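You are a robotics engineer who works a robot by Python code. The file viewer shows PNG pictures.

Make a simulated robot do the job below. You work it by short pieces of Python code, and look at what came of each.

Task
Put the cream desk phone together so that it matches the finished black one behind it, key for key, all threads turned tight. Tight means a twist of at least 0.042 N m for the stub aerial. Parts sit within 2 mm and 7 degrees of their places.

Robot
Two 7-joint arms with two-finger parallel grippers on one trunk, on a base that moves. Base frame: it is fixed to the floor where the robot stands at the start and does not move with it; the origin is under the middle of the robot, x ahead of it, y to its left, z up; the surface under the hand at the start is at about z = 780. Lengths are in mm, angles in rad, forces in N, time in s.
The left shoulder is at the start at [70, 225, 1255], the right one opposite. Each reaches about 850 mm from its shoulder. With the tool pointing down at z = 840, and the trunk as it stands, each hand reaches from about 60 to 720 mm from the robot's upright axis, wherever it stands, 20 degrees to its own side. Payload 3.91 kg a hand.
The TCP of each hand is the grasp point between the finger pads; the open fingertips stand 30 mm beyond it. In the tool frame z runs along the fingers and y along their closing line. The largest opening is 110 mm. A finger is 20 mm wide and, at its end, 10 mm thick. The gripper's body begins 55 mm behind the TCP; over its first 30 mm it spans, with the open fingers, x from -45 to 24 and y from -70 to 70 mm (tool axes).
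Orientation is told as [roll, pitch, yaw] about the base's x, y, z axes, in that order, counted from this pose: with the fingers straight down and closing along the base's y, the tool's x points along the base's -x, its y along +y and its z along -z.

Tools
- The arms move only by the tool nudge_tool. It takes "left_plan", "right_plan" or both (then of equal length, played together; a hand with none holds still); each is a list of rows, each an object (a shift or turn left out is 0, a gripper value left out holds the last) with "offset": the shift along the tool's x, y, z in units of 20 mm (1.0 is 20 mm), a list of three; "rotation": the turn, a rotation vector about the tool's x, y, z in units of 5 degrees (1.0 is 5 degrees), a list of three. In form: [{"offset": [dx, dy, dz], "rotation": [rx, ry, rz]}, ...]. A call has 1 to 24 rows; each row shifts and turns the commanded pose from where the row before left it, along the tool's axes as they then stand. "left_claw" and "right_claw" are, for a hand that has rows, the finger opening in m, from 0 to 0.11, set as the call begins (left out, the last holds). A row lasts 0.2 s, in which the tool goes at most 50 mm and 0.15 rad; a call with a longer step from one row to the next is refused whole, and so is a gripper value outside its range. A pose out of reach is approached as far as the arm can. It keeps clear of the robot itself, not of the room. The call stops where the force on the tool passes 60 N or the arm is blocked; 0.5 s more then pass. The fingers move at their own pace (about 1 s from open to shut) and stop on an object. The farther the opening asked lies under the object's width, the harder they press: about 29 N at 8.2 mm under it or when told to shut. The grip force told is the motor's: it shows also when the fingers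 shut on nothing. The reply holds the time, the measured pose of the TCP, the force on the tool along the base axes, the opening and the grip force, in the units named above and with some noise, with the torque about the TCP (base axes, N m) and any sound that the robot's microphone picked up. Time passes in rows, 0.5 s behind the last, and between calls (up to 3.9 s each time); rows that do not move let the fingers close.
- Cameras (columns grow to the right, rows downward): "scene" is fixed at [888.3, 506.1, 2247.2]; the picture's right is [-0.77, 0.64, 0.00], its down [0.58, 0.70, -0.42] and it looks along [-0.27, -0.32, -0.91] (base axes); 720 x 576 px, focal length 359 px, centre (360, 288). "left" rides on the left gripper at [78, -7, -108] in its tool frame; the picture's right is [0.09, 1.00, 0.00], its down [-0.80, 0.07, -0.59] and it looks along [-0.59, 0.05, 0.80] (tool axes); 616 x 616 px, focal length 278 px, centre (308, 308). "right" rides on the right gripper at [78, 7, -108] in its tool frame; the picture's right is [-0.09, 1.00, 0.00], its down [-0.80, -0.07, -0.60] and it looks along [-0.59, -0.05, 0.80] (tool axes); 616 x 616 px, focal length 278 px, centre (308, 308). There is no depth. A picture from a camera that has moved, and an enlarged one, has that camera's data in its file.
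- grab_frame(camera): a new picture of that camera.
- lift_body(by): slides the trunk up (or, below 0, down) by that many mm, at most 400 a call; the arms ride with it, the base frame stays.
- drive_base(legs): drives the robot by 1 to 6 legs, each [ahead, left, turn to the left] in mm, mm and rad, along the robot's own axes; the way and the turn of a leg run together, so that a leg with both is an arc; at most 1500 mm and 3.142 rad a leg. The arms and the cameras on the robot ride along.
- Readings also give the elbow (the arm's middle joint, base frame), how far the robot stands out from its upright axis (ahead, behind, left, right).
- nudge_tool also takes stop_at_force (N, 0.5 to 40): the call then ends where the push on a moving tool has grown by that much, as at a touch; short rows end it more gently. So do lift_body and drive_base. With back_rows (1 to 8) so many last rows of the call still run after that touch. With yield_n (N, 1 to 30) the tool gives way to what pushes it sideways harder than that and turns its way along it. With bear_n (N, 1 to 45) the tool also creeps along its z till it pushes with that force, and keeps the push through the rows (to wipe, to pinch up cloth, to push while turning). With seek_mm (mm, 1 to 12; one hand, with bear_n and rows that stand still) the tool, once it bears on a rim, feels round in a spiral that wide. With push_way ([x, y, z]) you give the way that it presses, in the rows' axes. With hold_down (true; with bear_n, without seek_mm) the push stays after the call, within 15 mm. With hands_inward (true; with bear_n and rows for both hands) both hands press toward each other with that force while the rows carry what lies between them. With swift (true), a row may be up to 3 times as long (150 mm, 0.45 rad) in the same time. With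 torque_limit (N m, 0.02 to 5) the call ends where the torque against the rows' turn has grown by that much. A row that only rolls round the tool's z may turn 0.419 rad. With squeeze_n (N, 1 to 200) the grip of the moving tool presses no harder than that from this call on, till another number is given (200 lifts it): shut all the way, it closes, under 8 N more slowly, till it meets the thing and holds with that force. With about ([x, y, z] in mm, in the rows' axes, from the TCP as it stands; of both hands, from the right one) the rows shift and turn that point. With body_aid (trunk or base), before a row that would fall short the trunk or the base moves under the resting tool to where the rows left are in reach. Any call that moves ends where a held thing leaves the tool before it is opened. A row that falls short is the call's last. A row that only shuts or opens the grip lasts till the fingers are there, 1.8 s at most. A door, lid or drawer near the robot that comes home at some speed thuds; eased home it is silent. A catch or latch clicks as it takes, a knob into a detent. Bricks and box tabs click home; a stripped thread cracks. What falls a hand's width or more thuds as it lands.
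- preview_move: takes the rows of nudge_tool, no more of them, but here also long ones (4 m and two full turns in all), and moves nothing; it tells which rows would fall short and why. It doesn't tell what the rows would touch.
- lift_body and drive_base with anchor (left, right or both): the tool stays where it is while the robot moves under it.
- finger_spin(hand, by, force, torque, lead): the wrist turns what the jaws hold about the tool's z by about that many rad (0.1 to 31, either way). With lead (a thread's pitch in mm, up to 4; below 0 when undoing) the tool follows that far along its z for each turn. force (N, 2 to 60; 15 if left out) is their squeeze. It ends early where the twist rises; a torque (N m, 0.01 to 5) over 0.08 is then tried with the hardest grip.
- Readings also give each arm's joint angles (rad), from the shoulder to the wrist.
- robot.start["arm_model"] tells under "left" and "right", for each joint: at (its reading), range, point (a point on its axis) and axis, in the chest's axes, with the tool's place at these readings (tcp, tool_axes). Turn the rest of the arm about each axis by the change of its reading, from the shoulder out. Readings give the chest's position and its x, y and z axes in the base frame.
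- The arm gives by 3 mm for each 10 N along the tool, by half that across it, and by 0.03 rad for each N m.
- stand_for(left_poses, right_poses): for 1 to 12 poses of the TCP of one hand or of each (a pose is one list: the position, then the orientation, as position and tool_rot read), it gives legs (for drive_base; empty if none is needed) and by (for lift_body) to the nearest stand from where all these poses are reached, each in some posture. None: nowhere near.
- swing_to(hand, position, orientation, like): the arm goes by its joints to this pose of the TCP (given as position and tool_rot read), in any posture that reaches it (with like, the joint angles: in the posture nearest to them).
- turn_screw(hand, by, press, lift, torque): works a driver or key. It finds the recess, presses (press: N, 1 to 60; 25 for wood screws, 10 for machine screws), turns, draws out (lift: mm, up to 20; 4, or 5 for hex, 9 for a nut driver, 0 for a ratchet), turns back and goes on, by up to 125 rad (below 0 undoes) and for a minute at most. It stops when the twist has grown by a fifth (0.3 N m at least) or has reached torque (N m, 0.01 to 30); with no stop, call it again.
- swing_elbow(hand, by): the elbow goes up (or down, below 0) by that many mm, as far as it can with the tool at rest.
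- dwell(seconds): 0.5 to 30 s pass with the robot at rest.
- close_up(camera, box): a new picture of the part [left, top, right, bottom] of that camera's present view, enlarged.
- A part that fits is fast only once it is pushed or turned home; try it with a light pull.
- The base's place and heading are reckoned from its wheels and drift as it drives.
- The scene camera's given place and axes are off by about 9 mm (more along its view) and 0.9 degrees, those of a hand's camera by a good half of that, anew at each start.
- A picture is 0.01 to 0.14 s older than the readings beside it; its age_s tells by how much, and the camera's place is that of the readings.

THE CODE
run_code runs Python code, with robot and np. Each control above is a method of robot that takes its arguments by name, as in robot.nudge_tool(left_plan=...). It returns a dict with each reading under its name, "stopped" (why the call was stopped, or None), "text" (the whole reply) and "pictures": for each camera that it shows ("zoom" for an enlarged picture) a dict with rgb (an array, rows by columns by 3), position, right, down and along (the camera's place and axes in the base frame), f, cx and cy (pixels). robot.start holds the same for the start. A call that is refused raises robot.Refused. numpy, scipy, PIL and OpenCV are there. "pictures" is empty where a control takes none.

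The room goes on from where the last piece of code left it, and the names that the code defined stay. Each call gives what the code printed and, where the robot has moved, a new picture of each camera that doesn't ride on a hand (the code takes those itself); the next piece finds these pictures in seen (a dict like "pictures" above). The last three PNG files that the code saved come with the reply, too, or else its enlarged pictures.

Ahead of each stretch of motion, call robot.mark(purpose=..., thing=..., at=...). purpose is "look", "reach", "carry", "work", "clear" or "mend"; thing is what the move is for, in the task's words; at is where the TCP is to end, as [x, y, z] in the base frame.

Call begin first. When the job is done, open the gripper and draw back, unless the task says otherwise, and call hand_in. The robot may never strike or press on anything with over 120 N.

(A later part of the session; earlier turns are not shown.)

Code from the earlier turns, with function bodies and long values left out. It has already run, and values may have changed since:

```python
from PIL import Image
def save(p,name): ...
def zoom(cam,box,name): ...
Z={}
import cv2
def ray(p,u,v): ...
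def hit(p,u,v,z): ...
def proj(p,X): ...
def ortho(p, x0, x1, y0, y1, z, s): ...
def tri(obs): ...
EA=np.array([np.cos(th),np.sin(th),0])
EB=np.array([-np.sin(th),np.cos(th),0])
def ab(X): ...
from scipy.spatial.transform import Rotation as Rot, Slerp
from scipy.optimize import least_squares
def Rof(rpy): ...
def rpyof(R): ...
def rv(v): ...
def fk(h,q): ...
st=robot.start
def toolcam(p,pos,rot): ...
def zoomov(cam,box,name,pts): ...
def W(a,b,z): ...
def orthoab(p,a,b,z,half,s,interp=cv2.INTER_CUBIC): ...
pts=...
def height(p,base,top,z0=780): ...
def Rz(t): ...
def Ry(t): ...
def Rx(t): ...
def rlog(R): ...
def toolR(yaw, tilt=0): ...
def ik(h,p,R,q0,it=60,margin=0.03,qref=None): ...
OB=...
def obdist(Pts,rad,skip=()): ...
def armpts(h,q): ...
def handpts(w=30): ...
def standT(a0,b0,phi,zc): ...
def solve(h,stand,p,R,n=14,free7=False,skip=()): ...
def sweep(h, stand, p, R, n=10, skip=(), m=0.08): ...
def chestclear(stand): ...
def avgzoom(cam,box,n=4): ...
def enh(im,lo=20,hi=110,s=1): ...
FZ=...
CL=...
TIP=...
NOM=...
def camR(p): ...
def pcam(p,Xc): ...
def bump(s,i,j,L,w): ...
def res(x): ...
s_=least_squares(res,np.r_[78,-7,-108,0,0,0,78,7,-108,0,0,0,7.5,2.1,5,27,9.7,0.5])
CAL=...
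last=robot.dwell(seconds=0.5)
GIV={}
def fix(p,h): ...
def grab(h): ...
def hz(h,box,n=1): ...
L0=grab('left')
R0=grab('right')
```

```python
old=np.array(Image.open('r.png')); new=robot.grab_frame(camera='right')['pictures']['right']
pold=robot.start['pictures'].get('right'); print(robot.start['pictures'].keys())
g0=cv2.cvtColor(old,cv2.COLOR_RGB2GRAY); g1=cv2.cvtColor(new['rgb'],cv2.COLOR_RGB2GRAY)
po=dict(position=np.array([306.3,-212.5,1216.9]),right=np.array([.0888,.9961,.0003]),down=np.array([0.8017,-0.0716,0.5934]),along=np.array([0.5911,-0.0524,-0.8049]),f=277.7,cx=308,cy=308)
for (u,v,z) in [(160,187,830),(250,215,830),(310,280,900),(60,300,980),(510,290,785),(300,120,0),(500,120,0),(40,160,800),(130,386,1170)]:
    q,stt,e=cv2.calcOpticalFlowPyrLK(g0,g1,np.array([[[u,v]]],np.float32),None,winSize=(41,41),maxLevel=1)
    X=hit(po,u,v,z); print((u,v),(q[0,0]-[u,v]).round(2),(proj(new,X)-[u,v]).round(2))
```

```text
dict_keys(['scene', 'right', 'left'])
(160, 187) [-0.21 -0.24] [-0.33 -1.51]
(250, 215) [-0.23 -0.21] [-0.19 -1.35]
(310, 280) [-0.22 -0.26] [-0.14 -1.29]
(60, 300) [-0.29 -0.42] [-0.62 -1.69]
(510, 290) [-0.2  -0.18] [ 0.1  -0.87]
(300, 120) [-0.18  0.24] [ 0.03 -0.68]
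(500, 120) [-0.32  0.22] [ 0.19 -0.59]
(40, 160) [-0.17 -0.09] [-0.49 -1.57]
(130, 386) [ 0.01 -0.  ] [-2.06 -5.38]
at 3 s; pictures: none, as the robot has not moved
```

```python
OB['fin1']=(560,692,44,52,1000); OB['fin2']=(560,697,-206,-198,1000); OB['bench']=(475,1010,-1500,790,778)
def selfclear(h,q):
    P,rad=armpts(h,q); p,R,_,_=fk(h,q); hp,hr=handpts(); P=np.vstack([P[4:],hp@R.T+p]); rad=np.r_[rad[4:],hr]
    lo=np.array([-130,-160,-265]);hi=np.array([130,160,90])
    return float((np.linalg.norm(np.maximum(0,np.maximum(lo-P,P-hi)),axis=1)-rad).min())
def handclear(p,R,w=30,skip=()):
    hp,hr=handpts(w); return obdist(hp@R.T+np.array(p),hr,skip)
TA={'END':((963,473,816),0,8),'disp':((739,12,812),-90,0),'dispT':((925,294,840),-90,0),'2':((514,184,816),-68,0),'2T':((897,313,840),0,0),'4':((523,231,816),-80,0),'#':((509,269,816),22,0),'#b':((509,269,816),-158,0),'#T':((842,290,840),90,0),'#Tb':((842,290,840),-90,0),'1':((731,184,816),-70,0),'1T':((897,336,840),90,0),'1b':((731,184,816),110,0),'1Tb':((897,336,840),-90,0),'3':((665,192,816),-132,8),'3T':((897,290,840),90,8)}
for st_ in [(320,130,0,1300),(320,130,-10,1320)]:
    print(st_)
    for k,(p,y,t) in TA.items():
        o=sweep('left',st_,p,toolR(y,t),n=25); o=sorted(o,key=lambda x:-x[2][2])
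        print(k,handclear(p,toolR(y,t),skip=('bench','cream'))[:2],[(int(x[2][2]),int(x[0][0]),int(selfclear('left',x[1])),round(x[1][4],1),round(x[1][6],1)) for x in o[::max(1,len(o)//4)]])
```

```text
oat64(0.0), np.float64(-1.5))]
2 (14.3, 'card3') [(1219, 49, 15, np.float64(-1.0), np.float64(2.2)), (1115, 37, 18, np.float64(-1.4), np.float64(1.9)), (1107, 36, 17, np.float64(-1.4), np.float64(1.9)), (1031, 122, -36, np.float64(0.6), np.float64(-0.7)), (1018, 111, -30, np.float64(1.4), np.float64(-1.2))]
2T (11.7, 'cradle') [(1283, 89, 157, np.float64(-0.7), np.float64(2.6)), (1155, 54, 140, np.float64(-1.4), np.float64(1.8)), (1075, 93, 78, np.float64(-1.1), np.float64(1.2)), (1049, 130, 28, np.float64(0.6), np.float64(-0.4)), (1042, 135, 32, np.float64(-0.2), np.float64(0.3))]
4 (0.7, 'ringW') [(1261, 73, 24, np.float64(-0.8), np.float64(1.9)), (1109, 77, 23, np.float64(-1.4), np.float64(1.5)), (1051, 146, -38, np.float64(0.3), np.float64(-0.9)), (1045, 139, -39, np.float64(0.7), np.float64(-1.1)), (1027, 137, 4, np.float64(-1.4), np.float64(0.3))]
# (25.8, 'ringW') [(1242, 112, 13, np.float64(-0.8), np.float64(-2.8)), (1177, 117, 11, np.float64(-1.0), np.float64(-3.0)), (1062, 160, -45, np.float64(0.9), np.float64(0.3)), (1043, 135, -44, np.float64(1.4), np.float64(-0.1))]
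#b (25.8, 'ringW') [(1213, 114, 12, np.float64(-0.9), np.float64(0.3)), (1127, 124, 9, np.float64(-1.2), np.float64(-0.0)), (1076, 178, -20, np.float64(-0.2), np.float64(-2.0)), (1051, 164, 3, np.float64(-1.2), np.float64(-1.2))]
#T (65.4, 'cradle') [(1300, 134, 164, np.float64(-0.7), np.float64(-2.0)), (1154, 100, 154, np.float64(-1.4), np.float64(-2.6)), (1041, 91, 14, np.float64(1.4), np.float64(0.6)), (1033, 95, 11, np.float64(1.1), np.float64(0.8)), (1017, 133, 2, np.float64(0.1), np.float64(1.6))]
#Tb (65.4, 'cradle') [(1305, 135, 162, np.float64(-0.7), np.float64(1.1)), (1234, 116, 172, np.float64(-1.1), np.float64(0.8)), (1156, 100, 155, np.float64(-1.4), np.float64(0.5)), (1041, 91, 14, np.float64(1.4), np.float64(-2.6)), (1020, 113, 4, np.float64(0.6), np.float64(-1.9))]
1 (4.7, 'ringB') [(1304, 35, 144, np.float64(-0.7), np.float64(1.9)), (1209, 55, 155, np.float64(-1.1), np.float64(1.5)), (1133, 76, 137, np.float64(-1.4), np.float64(1.3)), (1010, -27, -11, np.float64(1.4), np.float64(-1.8)), (1000, 32, 1, np.float64(0.1), np.float64(-0.8))]
1T (-1.2, 'cradle') [(1277, 85, 163, np.float64(-0.8), np.float64(-2.2)), (1235, 68, 165, np.float64(-1.1), np.float64(-2.5)), (1168, 55, 150, np.float64(-1.3), np.float64(-2.9)), (1081, 95, 48, np.float64(1.2), np.float64(0.4)), (1048, 128, 32, np.float64(0.6), np.float64(1.1))]
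1b (4.7, 'ringB') [(1304, 35, 144, np.float64(-0.7), np.float64(-1.3)), (1127, 77, 134, np.float64(-1.4), np.float64(-1.8)), (1010, -27, -11, np.float64(1.4), np.float64(1.3)), (1003, -11, 0, np.float64(0.8), np.float64(1.7)), (1000, 38, 0, np.float64(-0.0), np.float64(2.4))]
1Tb (-1.2, 'cradle') [(1256, 76, 165, np.float64(-1.0), np.float64(0.8)), (1197, 58, 159, np.float64(-1.2), np.float64(0.4)), (1117, 70, 66, np.float64(1.4), np.float64(-3.0)), (1088, 84, 96, np.float64(-1.3), np.float64(-0.3)), (1041, 137, 30, np.float64(0.2), np.float64(-1.7))]
3 (-2.5, 'ringW') [(1267, 46, 165, np.float64(-0.8), np.float64(0.7)), (1143, 65, 157, np.float64(-1.2), np.float64(0.3)), (1002, 42, -10, np.float64(0.2), np.float64(-2.1)), (1001, -13, 2, np.float64(1.4), np.float64(-2.9)), (999, -3, -5, np.float64(1.1), np.float64(-2.8))]
3T (43.3, 'cradle') [(1272, 87, 144, np.float64(-0.9), np.float64(-2.1)), (1208, 57, 142, np.float64(-1.3), np.float64(-2.6)), (1106, 72, 56, np.float64(1.3), np.float64(0.4)), (1075, 94, 72, np.float64(-1.0), np.float64(2.7)), (1051, 125, 46, np.float64(-0.4), np.float64(2.2))]
(320, 130, -10, 1320)
END (10.0, 'wall') [(1247, 47, 191, np.float64(-0.7), np.float64(2.1)), (1246, 54, 159, np.float64(0.7), np.float64(-2.6)), (1189, 35, 179, np.float64(-1.0), np.float64(1.4)), (1128, 43, 103, np.float64(0.9), np.float64(-1.3)), (1087, 38, 113, np.float64(-0.5), np.float64(0.3))]
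disp (6.9, 'aerial') [(1255, 22, 122, np.float64(-0.9), np.float64(1.6)), (1178, 44, 109, np.float64(-1.2), np.float64(1.2)), (1051, -45, -50, np.float64(1.0), np.float64(-1.7)), (1046, -45, -52, np.float64(0.9), np.float64(-1.6))]
dispT (20.0, 'wall') [(1292, 59, 171, np.float64(-0.7), np.float64(1.0)), (1291, 56, 129, np.float64(0.7), np.float64(2.3)), (1278, 50, 125, np.float64(0.8), np.float64(2.4)), (1162, 34, 85, np.float64(1.3), np.float64(3.1)), (1072, 83, 70, np.float64(-0.9), np.float64(-0.7))]
2 (14.3, 'card3') [(1179, 36, 18, np.float64(-1.0), np.float64(2.1)), (1101, 77, -62, np.float64(1.3), np.float64(-2.1)), (1085, 35, 15, np.float64(-1.4), np.float64(1.7)), (1057, 122, -25, np.float64(1.0), np.float64(-1.0)), (1048, 68, 12, np.float64(-1.4), np.float64(1.1))]
2T (11.7, 'cradle') [(1305, 80, 128, np.float64(0.7), np.float64(-2.5)), (1296, 79, 184, np.float64(-0.8), np.float64(2.5)), (1207, 55, 182, np.float64(-1.2), np.float64(2.1)), (1151, 50, 160, np.float64(-1.4), np.float64(1.9)), (1062, 106, 29, np.float64(1.1), np.float64(-0.9))]
4 (0.7, 'ringW') [(1243, 67, 19, np.float64(-0.7), np.float64(1.9)), (1221, 68, 18, np.float64(-0.8), np.float64(1.8)), (1106, 91, -62, np.float64(1.2), np.float64(-2.4)), (1083, 136, -30, np.float64(0.8), np.float64(-1.3))]
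# (25.8, 'ringW') [(1234, 111, 8, np.float64(-0.7), np.float64(-2.8)), (1219, 114, 8, np.float64(-0.7), np.float64(-2.9)), (1149, 138, 5, np.float64(-1.0), np.float64(2.9)), (1128, 122, -55, np.float64(1.0), np.float64(-0.5)), (1115, 168, 2, np.float64(-1.0), np.float64(2.4))]
#b (25.8, 'ringW') [(1234, 111, 8, np.float64(-0.7), np.float64(0.3)), (1143, 141, 4, np.float64(-1.0), np.float64(-0.3)), (1123, 182, -20, np.float64(0.3), np.float64(-2.3)), (1116, 176, 1, np.float64(-0.7), np.float64(-1.2)), (1114, 141, -45, np.float64(0.9), np.float64(3.0))]
#T (65.4, 'cradle') [(1318, 127, 186, np.float64(-0.7), np.float64(-2.0)), (1318, 127, 186, np.float64(-0.7), np.float64(-2.0)), (1152, 97, 172, np.float64(-1.4), np.float64(-2.6)), (1039, 92, 15, np.float64(1.3), np.float64(0.6)), (1026, 127, 13, np.float64(0.2), np.float64(1.6))]
#Tb (65.4, 'cradle') [(1314, 126, 188, np.float64(-0.7), np.float64(1.1)), (1215, 105, 193, np.float64(-1.2), np.float64(0.7)), (1176, 99, 182, np.float64(-1.3), np.float64(0.6)), (1041, 91, 16, np.float64(1.4), np.float64(-2.6)), (1026, 127, 13, np.float64(0.2), np.float64(-1.6))]
1 (4.7, 'ringB') [(1306, 43, 164, np.float64(-0.7), np.float64(1.9)), (1198, 65, 173, np.float64(-1.1), np.float64(1.5)), (1115, 85, 143, np.float64(-1.4), np.float64(1.3)), (1020, 40, 13, np.float64(-0.1), np.float64(-0.7)), (1020, 25, 13, np.float64(0.2), np.float64(-0.9)), (1019, 15, 11, np.float64(0.4), np.float64(-1.0))]
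1T (-1.2, 'cradle') [(1305, 81, 131, np.float64(0.7), np.float64(-1.0)), (1262, 67, 192, np.float64(-1.0), np.float64(-2.4)), (1137, 55, 69, np.float64(1.4), np.float64(-0.2)), (1071, 90, 84, np.float64(-1.3), np.float64(2.8)), (1042, 136, 29, np.float64(0.3), np.float64(1.3))]
1b (4.7, 'ringB') [(1306, 43, 164, np.float64(-0.7), np.float64(-1.3)), (1229, 58, 175, np.float64(-1.0), np.float64(-1.6)), (1021, -27, 2, np.float64(1.4), np.float64(1.3)), (1020, -28, 5, np.float64(1.2), np.float64(1.4)), (1019, 5, 9, np.float64(0.6), np.float64(2.0))]
1Tb (-1.2, 'cradle') [(1305, 81, 131, np.float64(0.7), np.float64(2.2)), (1305, 81, 186, np.float64(-0.7), np.float64(1.0)), (1222, 58, 190, np.float64(-1.2), np.float64(0.5)), (1137, 55, 68, np.float64(1.4), np.float64(3.0)), (1045, 131, 29, np.float64(0.5), np.float64(-2.0))]
3 (-2.5, 'ringW') [(1295, 47, 164, np.float64(-0.6), np.float64(0.7)), (1238, 54, 161, np.float64(-0.9), np.float64(0.5)), (1097, 82, 151, np.float64(-1.4), np.float64(0.2)), (1031, 79, -28, np.float64(-0.6), np.float64(-1.6)), (1029, 98, -41, np.float64(-1.2), np.float64(-1.1)), (1020, -17, 2, np.float64(1.4), np.float64(-3.0))]
3T (43.3, 'cradle') [(1299, 80, 168, np.float64(-0.8), np.float64(-2.0)), (1193, 47, 164, np.float64(-1.3), np.float64(-2.6)), (1180, 45, 160, np.float64(-1.4), np.float64(-2.6)), (1058, 99, 35, np.float64(1.0), np.float64(1.0))]
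at 3 s; pictures: none, as the robot has not moved
```

```python
LOG=[]
def rec(r,tag=''):
    global last
    last=r; LOG.append((tag,{k:v for k,v in r.items() if k not in('pictures','text')})); return r
robot.mark(purpose='reach',thing='display and keys of the cream desk phone',at=[830,-175,1190])
r=rec(robot.lift_body(by=70)); print(r['stopped'],r['chest position'])
r=rec(robot.drive_base(legs=[[341,96,-0.595]])); print(r['text'])
L1=grab('left'); R1=grab('right'); save(L1,'l.png'); save(R1,'r.png')
```

```text
None [5.5, -0.7, 1324.4]
t: 7.9
left_position: [832.1, -166.6, 1190.7]
left_tool_rot: [0.002, 0.003, -0.575]
left_force: [-0.3, -0.2, -0.4]
left_torque: [-0.02, 0.01, 0.02]
left_width: 110.1
left_finger_force: 0.0
left_joint angles: [2.143, 0.492, -1.925, 1.662, -1.464, 0.489, 2.676]
left_elbow: [790.9, 124.2, 1466.4]
right_position: [551.5, -399.3, 1178.1]
right_tool_rot: [-0.001, 0.001, -0.573]
right_force: [0.2, -0.1, -0.4]
right_torque: [-0.02, 0.01, 0.01]
right_width: 109.9
right_finger_force: 0.0
right_joint angles: [-0.372, 2.438, 0.586, 2.243, -1.033, 0.611, 2.841]
right_elbow: [268.0, -442.9, 1540.1]
trunk travel left (down, up): [-820.0, 120.0]
robot x, y, heading: [345.3, -1.1, -0.58]
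stands out: [547.0, 265.0, 424.0, 489.0]
chest position: [350.1, -7.4, 1325.3]
chest axes: [[0.8395, -0.5433, -0.0043], [0.5433, 0.8395, 0.0004], [0.0034, -0.0027, 1.0]]
at 8 s; pictures: scene, l.png, r.png
```

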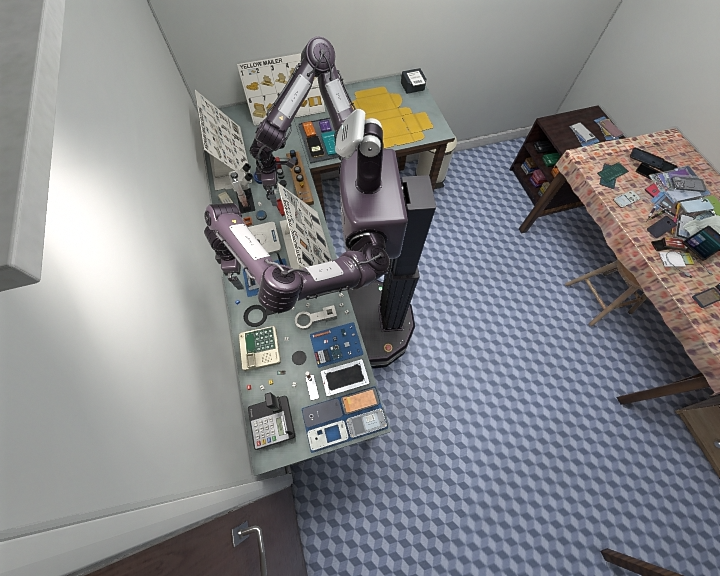

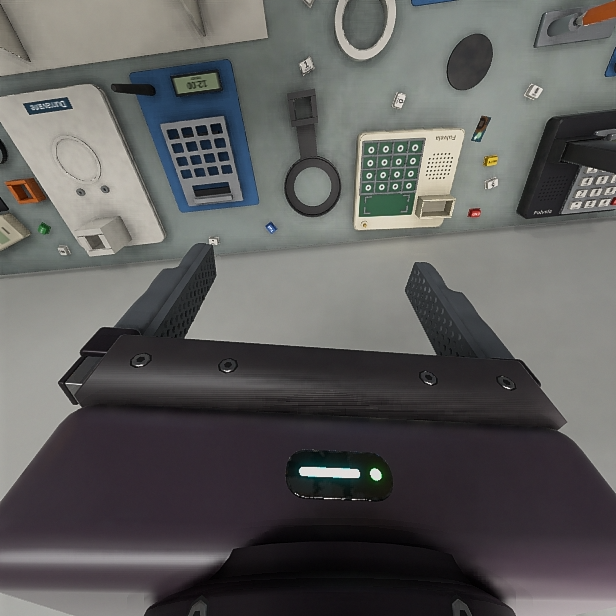

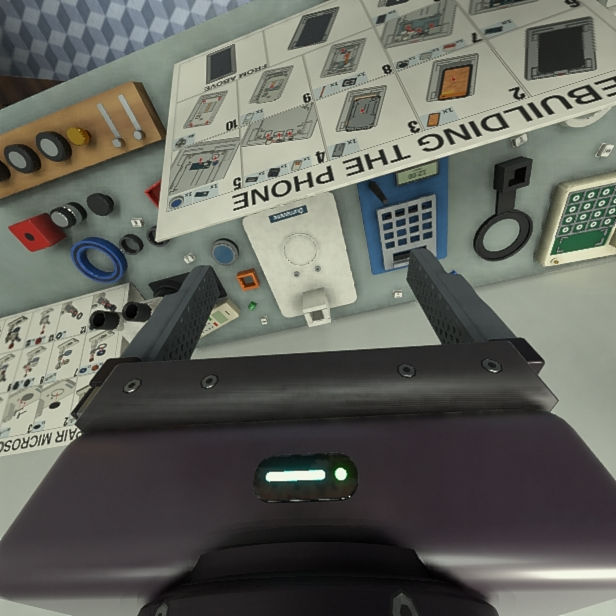

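```python
V={}
V['L1ph']=hz('left',[350,118,470,238],3); V['L1mat']=hz('left',[105,55,265,215],3); V['R1ph']=hz('right',[513,165,616,268],3)
for k,n in(('L1ph','z1.png'),('L1mat','z2.png'),('R1ph','z3.png')): Image.fromarray(cv2.resize(V[k]['rgb'],None,fx=2,fy=2,interpolation=cv2.INTER_CUBIC)).save(n)
```

```text
at 8 s; pictures: z1.png, z2.png, z3.png
```

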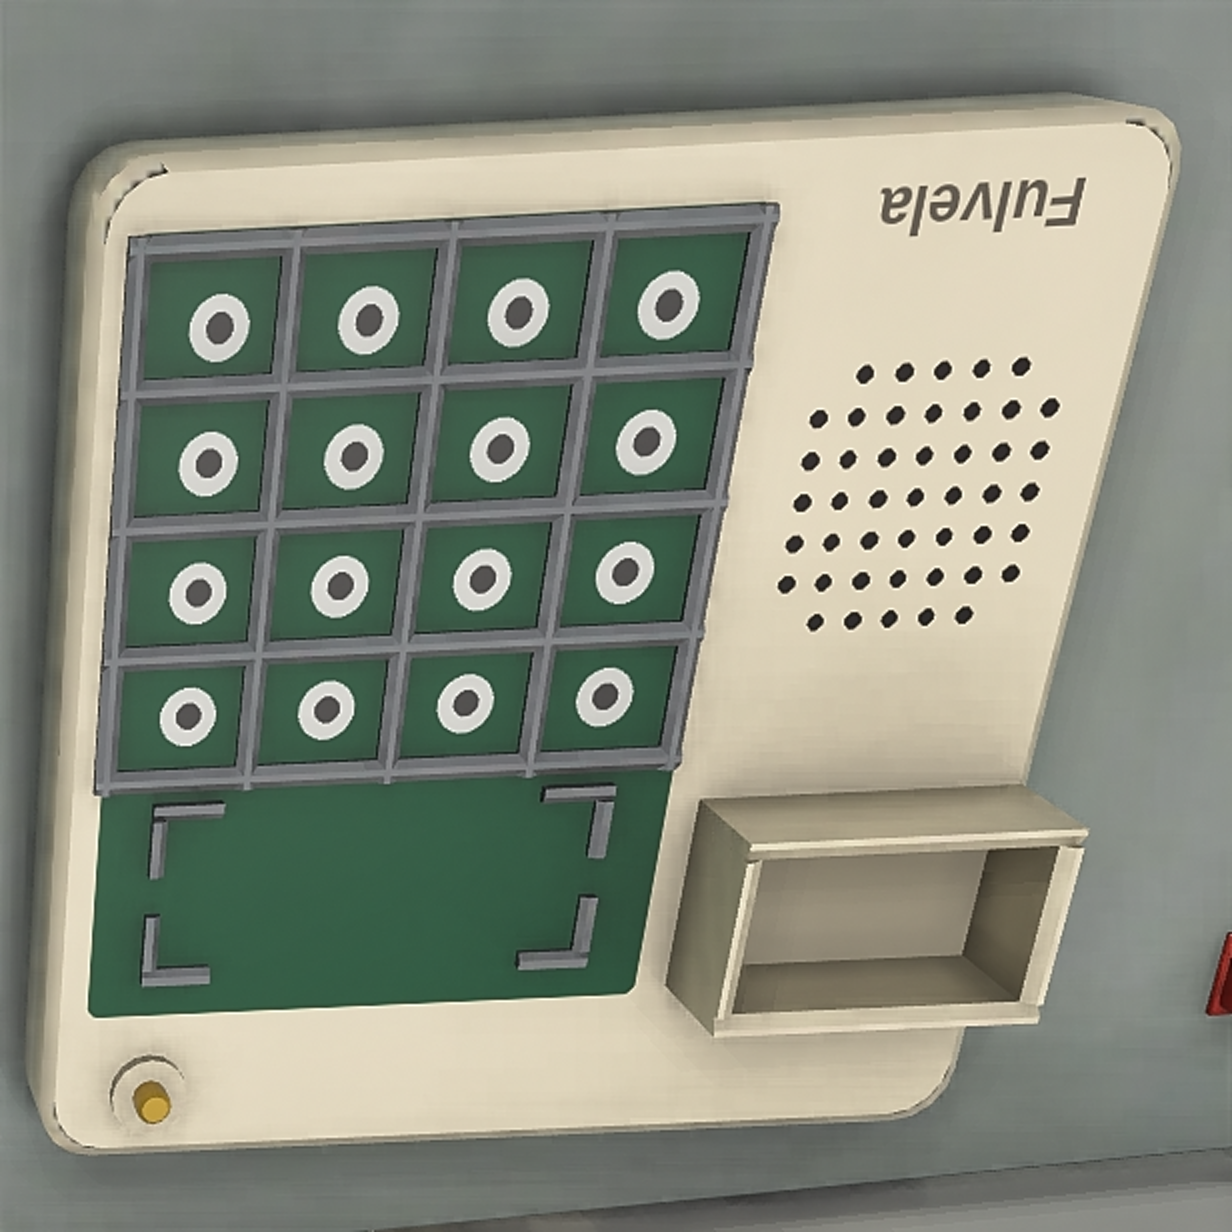

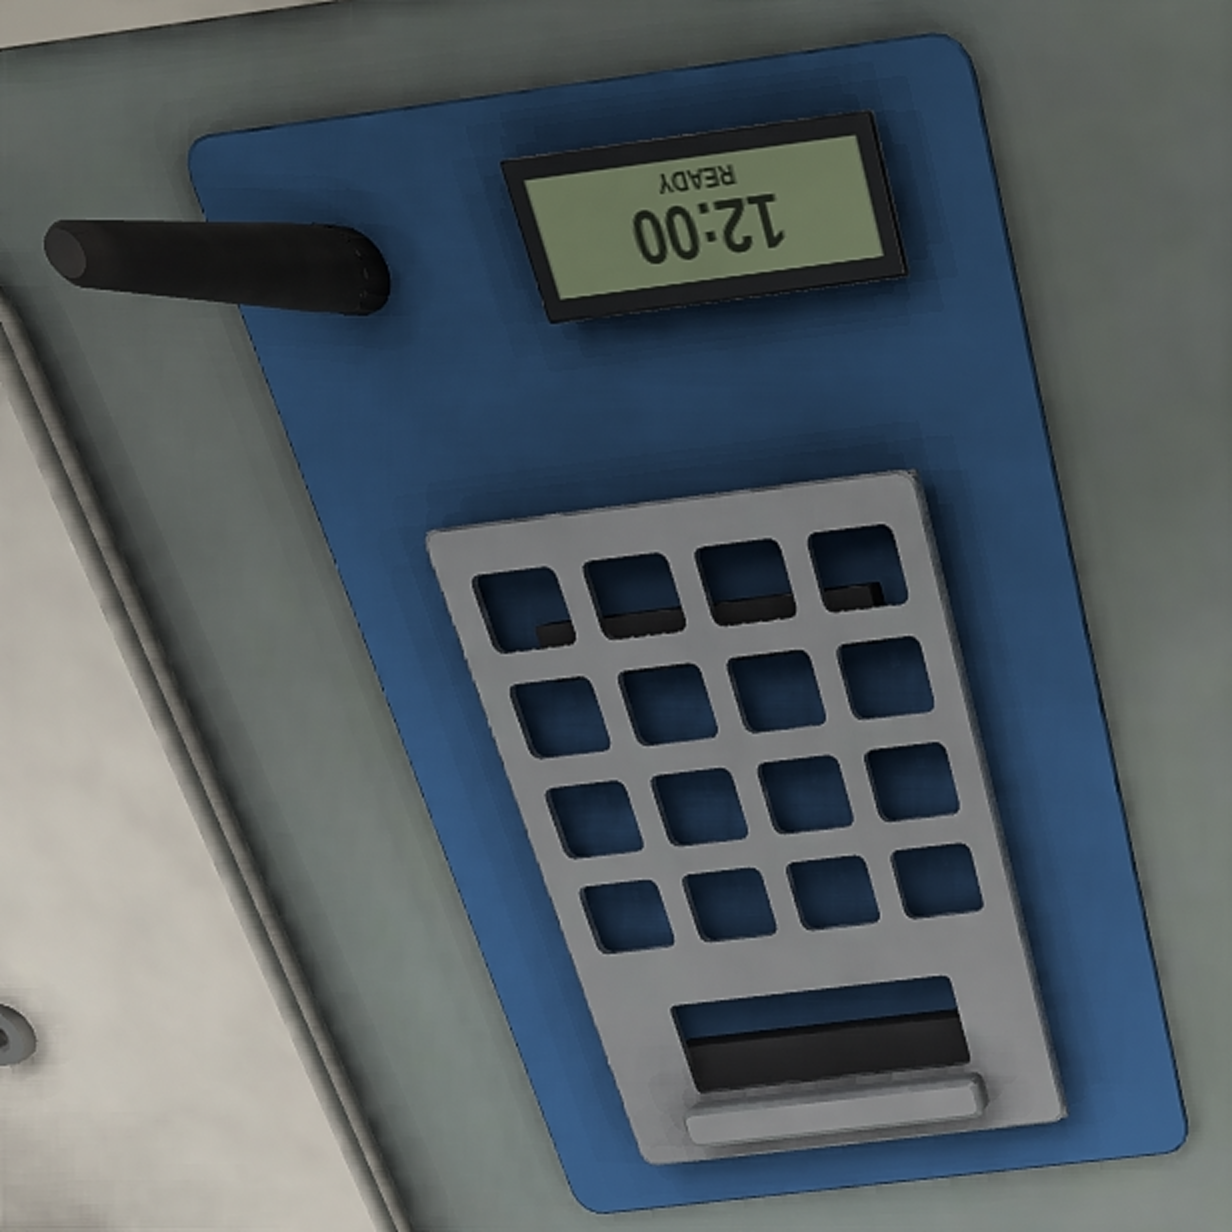

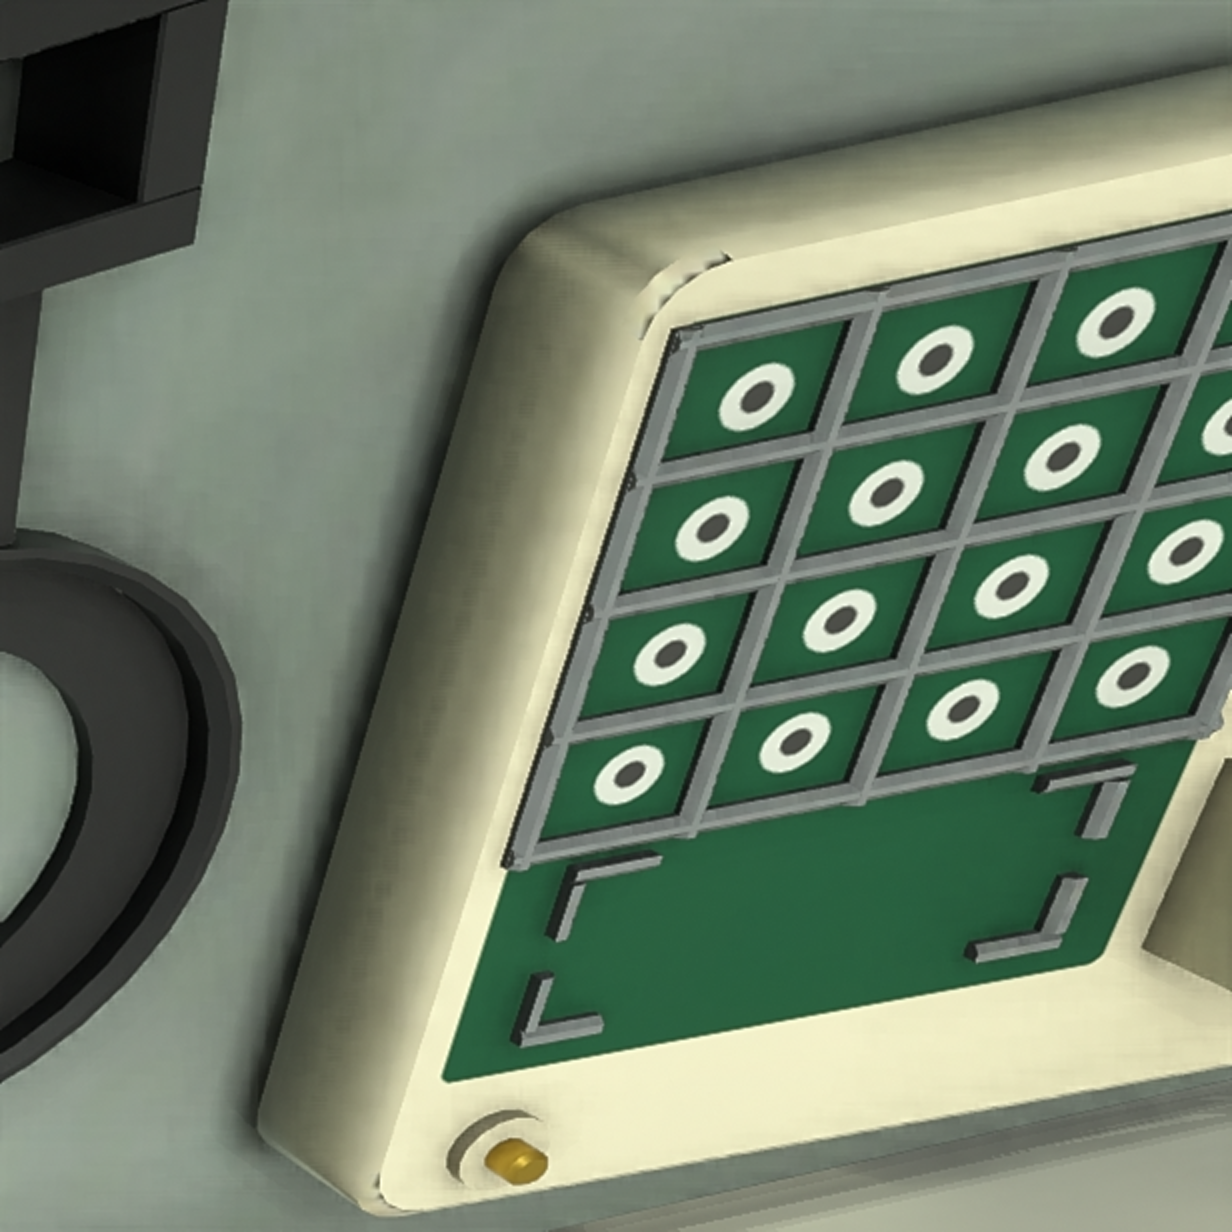

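```python
from scipy import ndimage as ndi
def ringcentre(p,uv,rad):
    g=p['rgb'].astype(float)[...,0]; u,v=int(round(uv[0])),int(round(uv[1])); r=int(rad)
    if u-r<0 or v-r<0 or u+r>=g.shape[1] or v+r>=g.shape[0]: return None
    w=g[v-r:v+r+1,u-r:u+r+1]; hi=np.percentile(w,95); m=w>hi*0.72
    lab,n=ndi.label(m); best=None
    for i in range(1,n+1):
        f=ndi.binary_fill_holes(lab==i); hole=f&(lab!=i)
        if hole.sum()>0.1*f.sum() and not(f[0].any() or f[-1].any() or f[:,0].any() or f[:,-1].any()):
            if best is None or f.sum()>best[0]: c=ndi.center_of_mass(f); c2=ndi.center_of_mass(hole); best=(f.sum(),(np.array(c)+np.array(c2))/2)
    if best is None: return None
    return np.array([u-r+best[1][1]+0.5,v-r+best[1][0]+0.5])
# (row,col) 0-based, row0 = next to the display, col0 = cradle side
gl={(3,3):(219,327),(3,2):(368,320),(3,1):(519,312),(3,0):(669,304),(2,3):(208,464),(2,2):(353,456),(2,1):(499,449),(2,0):(646,441),(1,3):(198,593),(1,2):(339,586),(1,1):(482,579),(1,0):(624,572),(0,3):(187,716),(0,2):(326,710),(0,1):(465,703),(0,0):(604,696)}
gr={(3,3):(757,397),(3,2):(935,359),(3,1):(1115,322),(2,3):(711,529),(2,2):(886,493),(2,1):(1063,457),(1,3):(669,654),(1,2):(839,620),(1,1):(1011,586),(1,0):(1184,551),(0,3):(628,775),(0,2):(795,742),(0,1):(963,709),(0,0):(1133,676)}
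cl={k:ringcentre(V['L1ph'],np.array(v)/2,26) for k,v in gl.items()}; cr={k:ringcentre(V['R1ph'],np.array(v)/2,23) for k,v in gr.items()}
XX={}
for k in gr:
    if cr[k] is None: continue
    X,e=tri([(V['L1ph'],*cl[k]),(V['R1ph'],*cr[k])]); XX[k]=X; print(k,np.array([X@EA,X@EB,X[2]]).round(2),e)
ks=list(XX); A=np.array([[1,k[0],k[1]] for k in ks],float); co=np.linalg.lstsq(A,np.array([XX[k] for k in ks]),rcond=None)[0]; print(co.round(3),np.linalg.norm(co[1:],axis=1))
def t2(a,b,pa='L1ph',pb='R1ph'):
    X,e=tri([(V[pa],a[0]/2,a[1]/2),(V[pb],b[0]/2,b[1]/2)]); return np.array([X@EA,X@EB,X[2]]).round(1),e
print('stud top',t2((155,1109),(530,1166)))
print('ridge x',t2((283,386),(824,441)),t2((271,524),(779,579)),t2((258,657),(734,702)),t2((414,515),(960,536)))
print('cradle foot',t2((667,985),(1143,945)))
print('pcb corner',t2((91,1015),(444,1079)),t2((633,989),(1099,957)))
print('brackets',t2((158,813),(577,876)),t2((147,977),(529,1036)),t2((582,960),(1055,938)),t2((608,793),(1127,772)))
```

```text
(3, 3) [818.14 285.02 804.43] [1.0, 1.0]
(3, 2) [818.46 307.58 804.49] [1.1, 1.1]
(3, 1) [818.81 330.12 804.54] [1.1, 1.1]
(2, 3) [836.77 284.86 804.15] [1.0, 1.0]
(2, 2) [837.15 307.43 804.17] [1.1, 1.1]
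(2, 1) [837.47 329.98 804.26] [1.1, 1.1]
(1, 3) [855.51 284.69 803.85] [1.0, 1.0]
(1, 2) [855.81 307.26 803.94] [1.1, 1.1]
(1, 1) [856.18 329.81 804.  ] [1.1, 1.1]
(1, 0) [856.5  352.35 804.08] [1.2, 1.2]
(0, 3) [874.2  284.47 803.68] [1.0, 1.0]
(0, 2) [874.56 307.07 803.68] [1.1, 1.1]
(0, 1) [874.89 329.67 803.7 ] [1.2, 1.2]
(0, 0) [875.25 352.24 803.76] [1.2, 1.2]
[[ 9.42756e+02 -3.58680e+01  8.03779e+02]
 [-1.69990e+01  7.78700e+00  2.66000e-01]
 [-9.52700e+00 -2.04600e+01 -5.10000e-02]] [18.6998719  22.56921915]
stud top (array([937.2, 282.2, 810.6]), [0.7, 0.7])
ridge x (array([826.4, 295.1, 805.6]), [1.0, 1.0]) (array([845.7, 294.8, 806.1]), [1.2, 1.2]) (array([865.1, 294.9, 805. ]), [0.8, 0.8]) (array([845.2, 317.2, 806.8]), [0.8, 0.8])
cradle foot (array([923.7, 371.1, 802.5]), [1.1, 1.1])
pcb corner (array([922.8, 271.4, 802.6]), [0.8, 0.8]) (array([924.2, 365.2, 802.5]), [1.2, 1.2])
brackets (array([888.9, 280.3, 805. ]), [1.1, 1.1]) (array([915.9, 280.2, 805.4]), [0.9, 0.9]) (array([917.6, 354.8, 805. ]), [1.0, 1.0]) (array([889.7, 354.4, 806.3]), [1.1, 1.1])
at 8 s; pictures: none, as the robot has not moved
```

```python
V['L1a']=hz('left',[0,0,308,308],2); V['L1b']=hz('left',[308,0,616,308],2); V['R1a']=hz('right',[60,130,330,400],2); V['R1b']=hz('right',[300,90,616,406],2)
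def show(p,name,s=2,g=0.7):
    im=(255*(p['rgb']/255.)**g).astype(np.uint8); Image.fromarray(cv2.resize(im,None,fx=s,fy=s,interpolation=cv2.INTER_CUBIC)).save(name)
show(V['L1a'],'z1.png'); show(V['R1a'],'z2.png'); show(V['L1b'],'z3.png')
```

```text
at 8 s; pictures: z1.png, z2.png, z3.png
```

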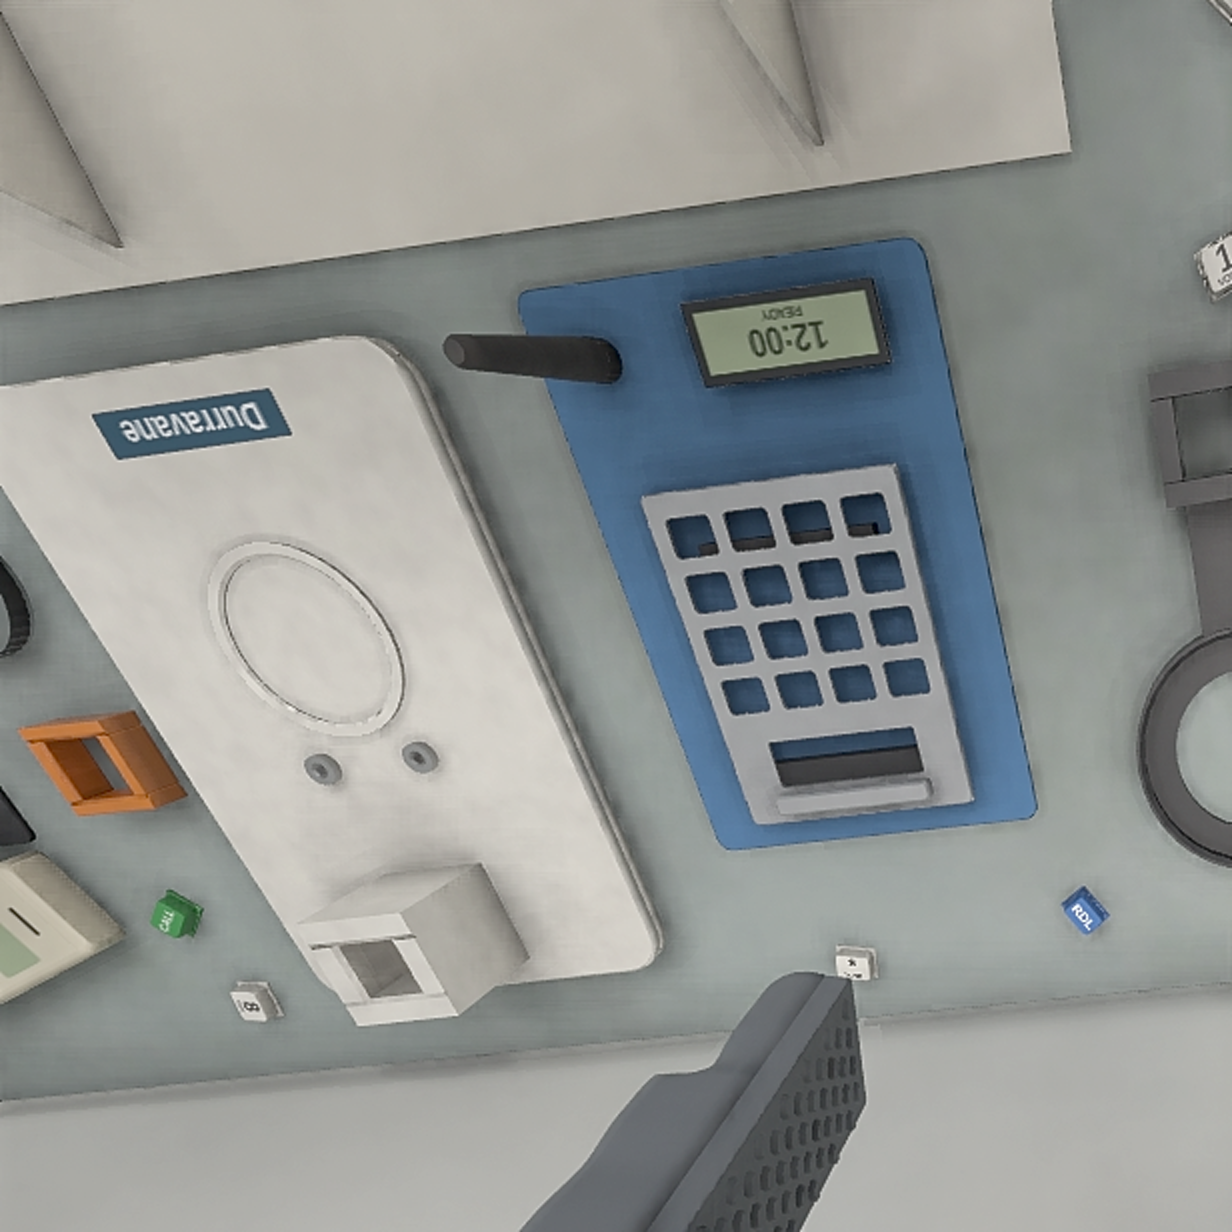

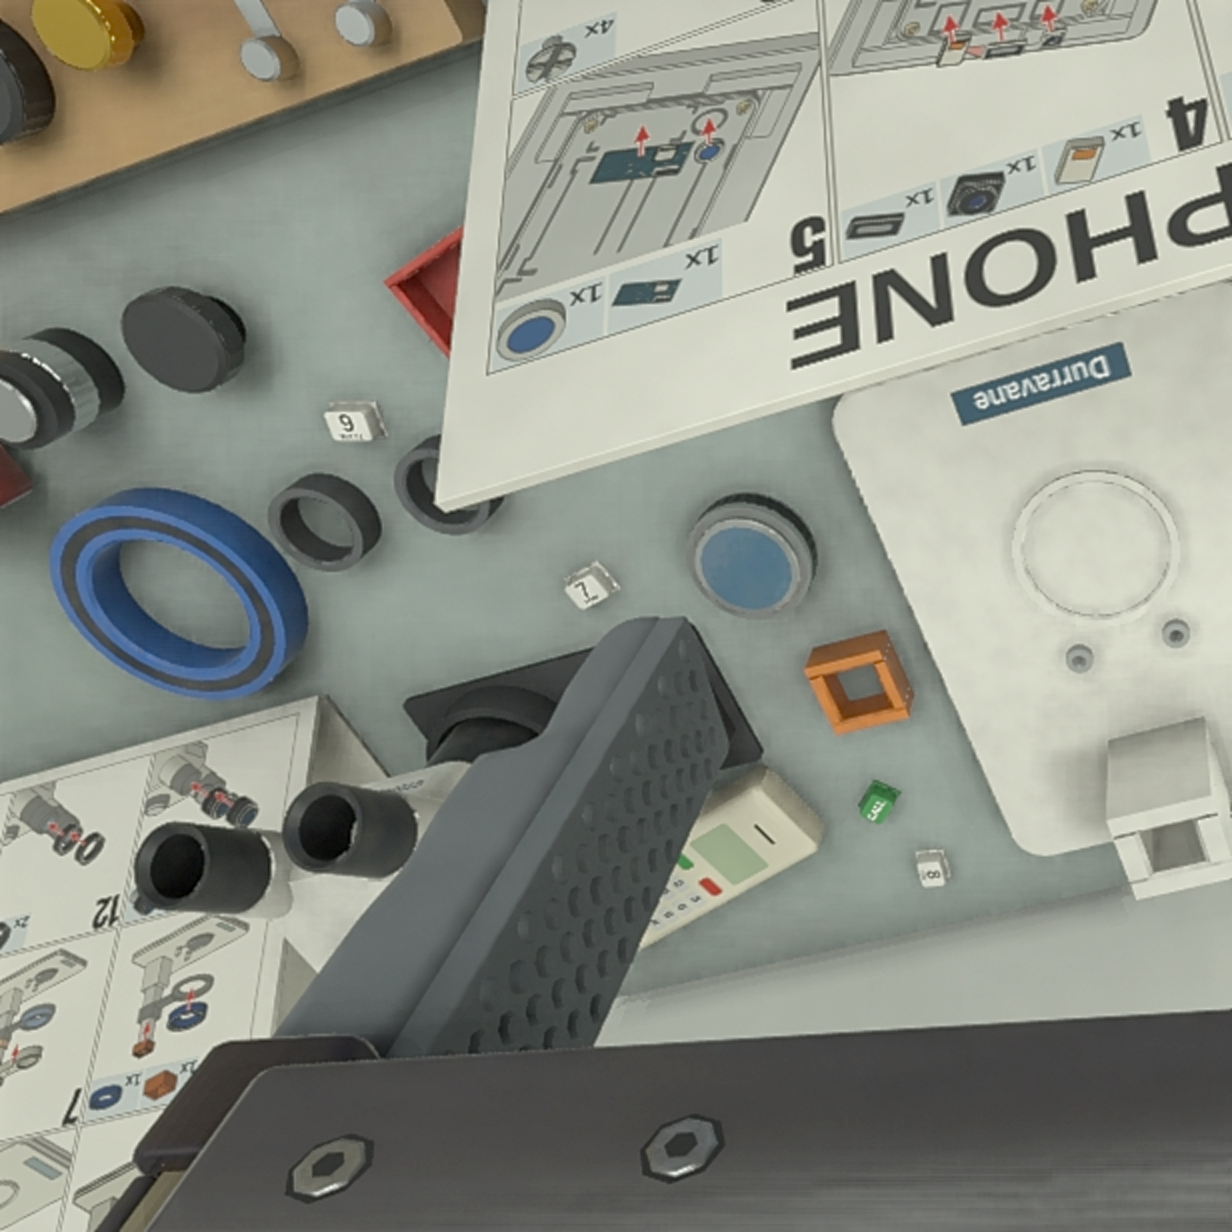

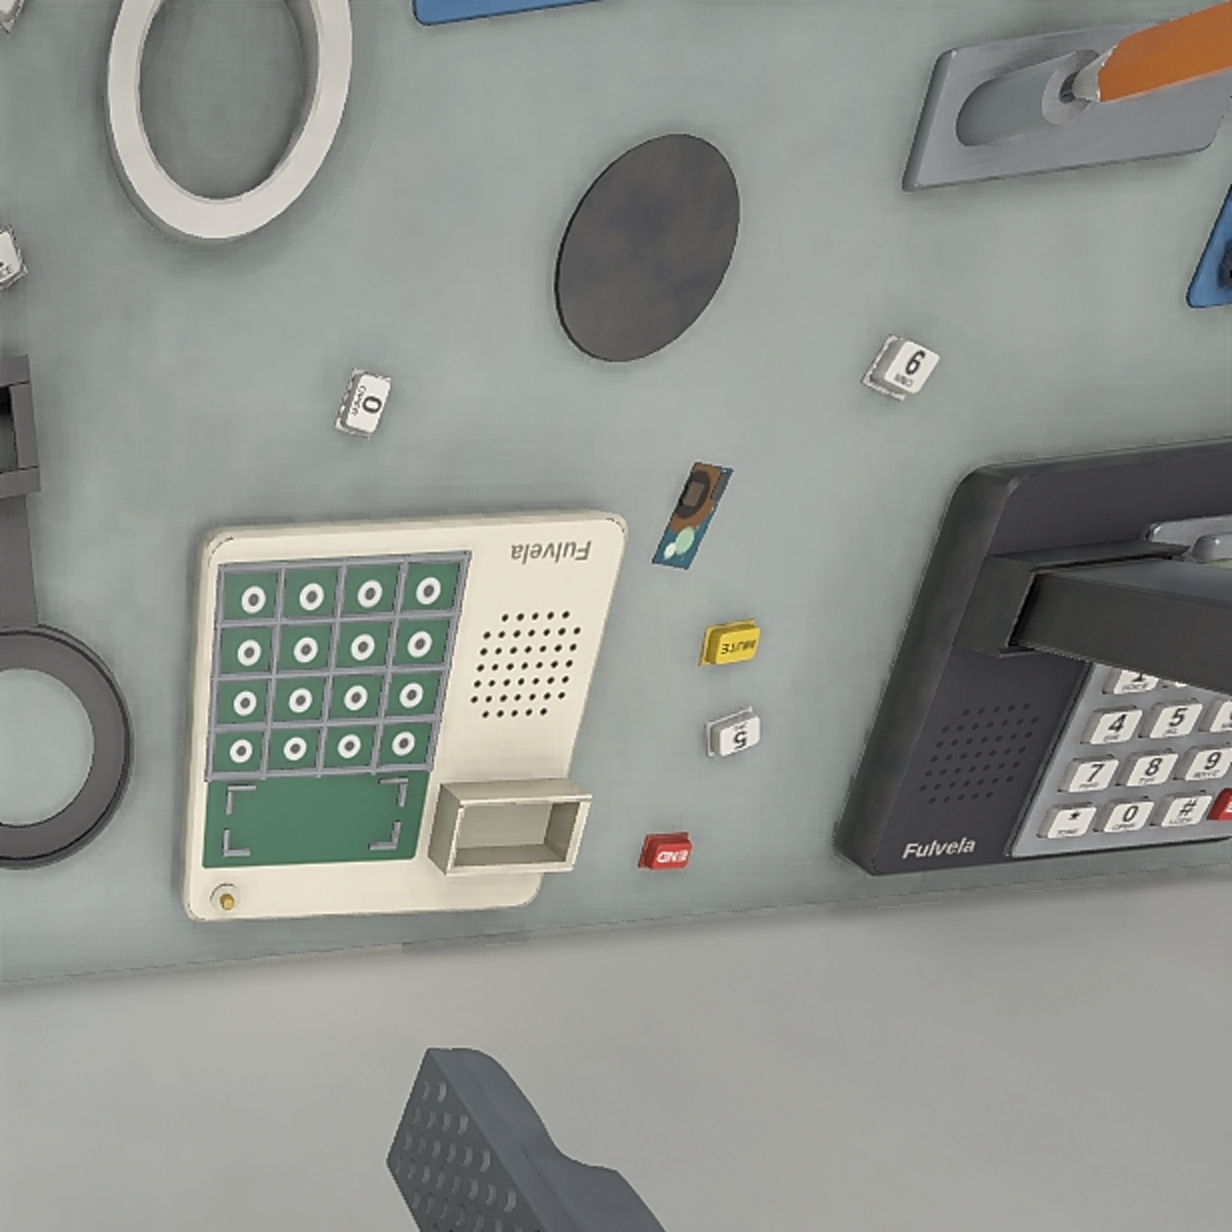

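```python
def H(k,u,v): return (V[k],u/2,v/2)
com=[ # hand obs, scene obs
([H('L1a',166,919),H('R1a',876,806)],('a',138,102)),
([H('L1a',247,1005),H('R1a',931,873)],('a',92,122)),
([H('L1a',320,769),H('R1a',1079,659)],('a',208,180)),
([H('L1a',419,757),H('R1a',1176,634)],('a',216,217)),
([H('L1a',93,415),H('R1a',951,393)],('a',331,142)),
([H('L1a',291,434),H('R1a',1131,376)],('a',331,201)),
([H('L1a',360,1025),H('R1a',1136,898)],('a',95,166)),
]
P3=[];U=[]
for o,(z,u,v) in com:
    X,e=tri(o); print(ab(X),e); P3.append(X);U.append((z,u,v))
for k,uv in {(0,3):(310,166),(3,3):(428,141),(0,0):(326,302),(3,0):(447,275)}.items():
    P3.append(co[0]+k[0]*co[1]+k[1]*co[2]); U.append(('f',*uv))
for k,(u,v),s in [('L1b',(914,361),('b',441,141)),('L1b',(670,853),('b',181,154)),('L1b',(366,404),('c',340,307)),('L1a',(1083,913),('c',69,103))]:
    P3.append(hit(*H(k,u,v),791)); U.append(s)
def scfix(p,x):
    p=dict(p); R=rv(x[3:6]); p['position']=np.array(p['position'])+x[:3]
    for k in('right','down','along'): p[k]=R@np.array(p[k])
    return p
def res(x):
    r=[]
    for X,(z,u,v) in zip(P3,U): r+=list((proj(scfix(Z[z],x),X)-[u,v])/Z[z]['f']*1600/1.0)
    return np.r_[r,x[:3]/12,x[3:5]/0.015,x[5]/0.03]
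SX=least_squares(res,np.zeros(6)); print(SX.x.round(3),SX.fun.round(1)); SX=SX.x
ZF={k:scfix(p,SX) for k,p in Z.items() if k in 'abcdefghkmno'}
print('back edge',[ab(hit(*H(k,u,v),779.5)) for k,u,v in [('L1a',5,1100),('L1a',700,1033),('L1a',1225,984),('L1b',400,944),('L1b',1225,866)]])
print('card base',[ab(hit(*H('L1a',u,v),781)) for u,v in[(1071,153),(5,305),(821,145),(122,247)]])
print('card topR',[ (ab(X),e) for X,e in [tri([H('R1a',437,507),(ZF['h'],124,73)])]])
print('eyepieces',[(ab(X),e) for X,e in [tri([H('R1a',322,828),(ZF['d'],299,214)]),tri([H('R1a',170,867),(ZF['d'],286,156)])]])
print('aerial top',[(ab(X),e) for X,e in [tri([H('L1mat',66,253),(ZF['k'],450,75)])]])
print('fin edge',ab(hit(*H('L1a',722,0),900)),ab(hit(*H('L1a',722,0),950)),ab(hit(*H('L1a',722,0),850)))
for k,(z,u,v) in pts.items(): print(k,ab(hit(ZF[z],u,v,791)),end='; ')
```

```text
[ 918. -332.  780.] [0.8, 0.8]
[ 964. -319.  782.] [0.3, 0.3]
[ 854. -210.  795.] [0.1, 0.1]
[ 852. -165.  794.] [0.1, 0.1]
[ 729. -228.  790.] [0.1, 0.1]
[ 739. -158.  792.] [0.1, 0.1]
[ 947. -207.  851.] [0.0, 0.0]
[-3.6600e-01  2.1659e+01 -9.6970e+00 -2.0000e-03  2.2000e-02  2.6000e-02] [-2.1  0.3 -0.7 -1.5  1.1 -0.6  0.4 -0.7  1.3  0.5  1.4  0.   0.1  1.8
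 -1.3  2.4 -0.6  1.5 -1.4  3.  -1.   2.6  2.  -2.4 -0.  -2.1  0.  -3.
  1.  -1.6 -0.   1.8 -0.8 -0.2  1.5  0.9]
back edge [array([1011., -482.,  780.]), array([994., -98., 780.]), array([983., 173., 780.]), array([974., 374., 780.]), array([958., 756., 780.])]
card base [array([679., 140., 781.]), array([ 697., -246.,  781.]), array([673.,  56., 781.]), array([ 684., -194.,  781.])]
card topR [(array([ 658., -291., 1030.]), [0.3, 0.3])]
eyepieces [(array([ 785., -466.,  924.]), [1.6, 1.6]), (array([ 788., -530.,  924.]), [2.0, 2.0])]
aerial top [(array([725., -37., 882.]), [0.7, 0.7])]
fin edge [663.  70. 900.] [674.  85. 950.] [653.  55. 850.]
END [932. 489. 791.]; 5 [882. 502. 791.]; MUTE [847. 490. 791.]; 6 [759. 522. 791.]; 0 [759. 327. 791.]; 1 [711. 193. 791.]; 3 [644. 198. 791.]; 2 [494. 185. 791.]; 4 [501. 233. 791.]; # [487. 270. 791.]; RDL [939. 112. 791.]; * [958.  -4. 791.]; 8 [ 961. -309.  791.]; CALL [ 916. -321.  791.]; 7 [ 777. -403.  791.]; 9 [ 688. -460.  791.];
at 8 s; pictures: none, as the robot has not moved
```

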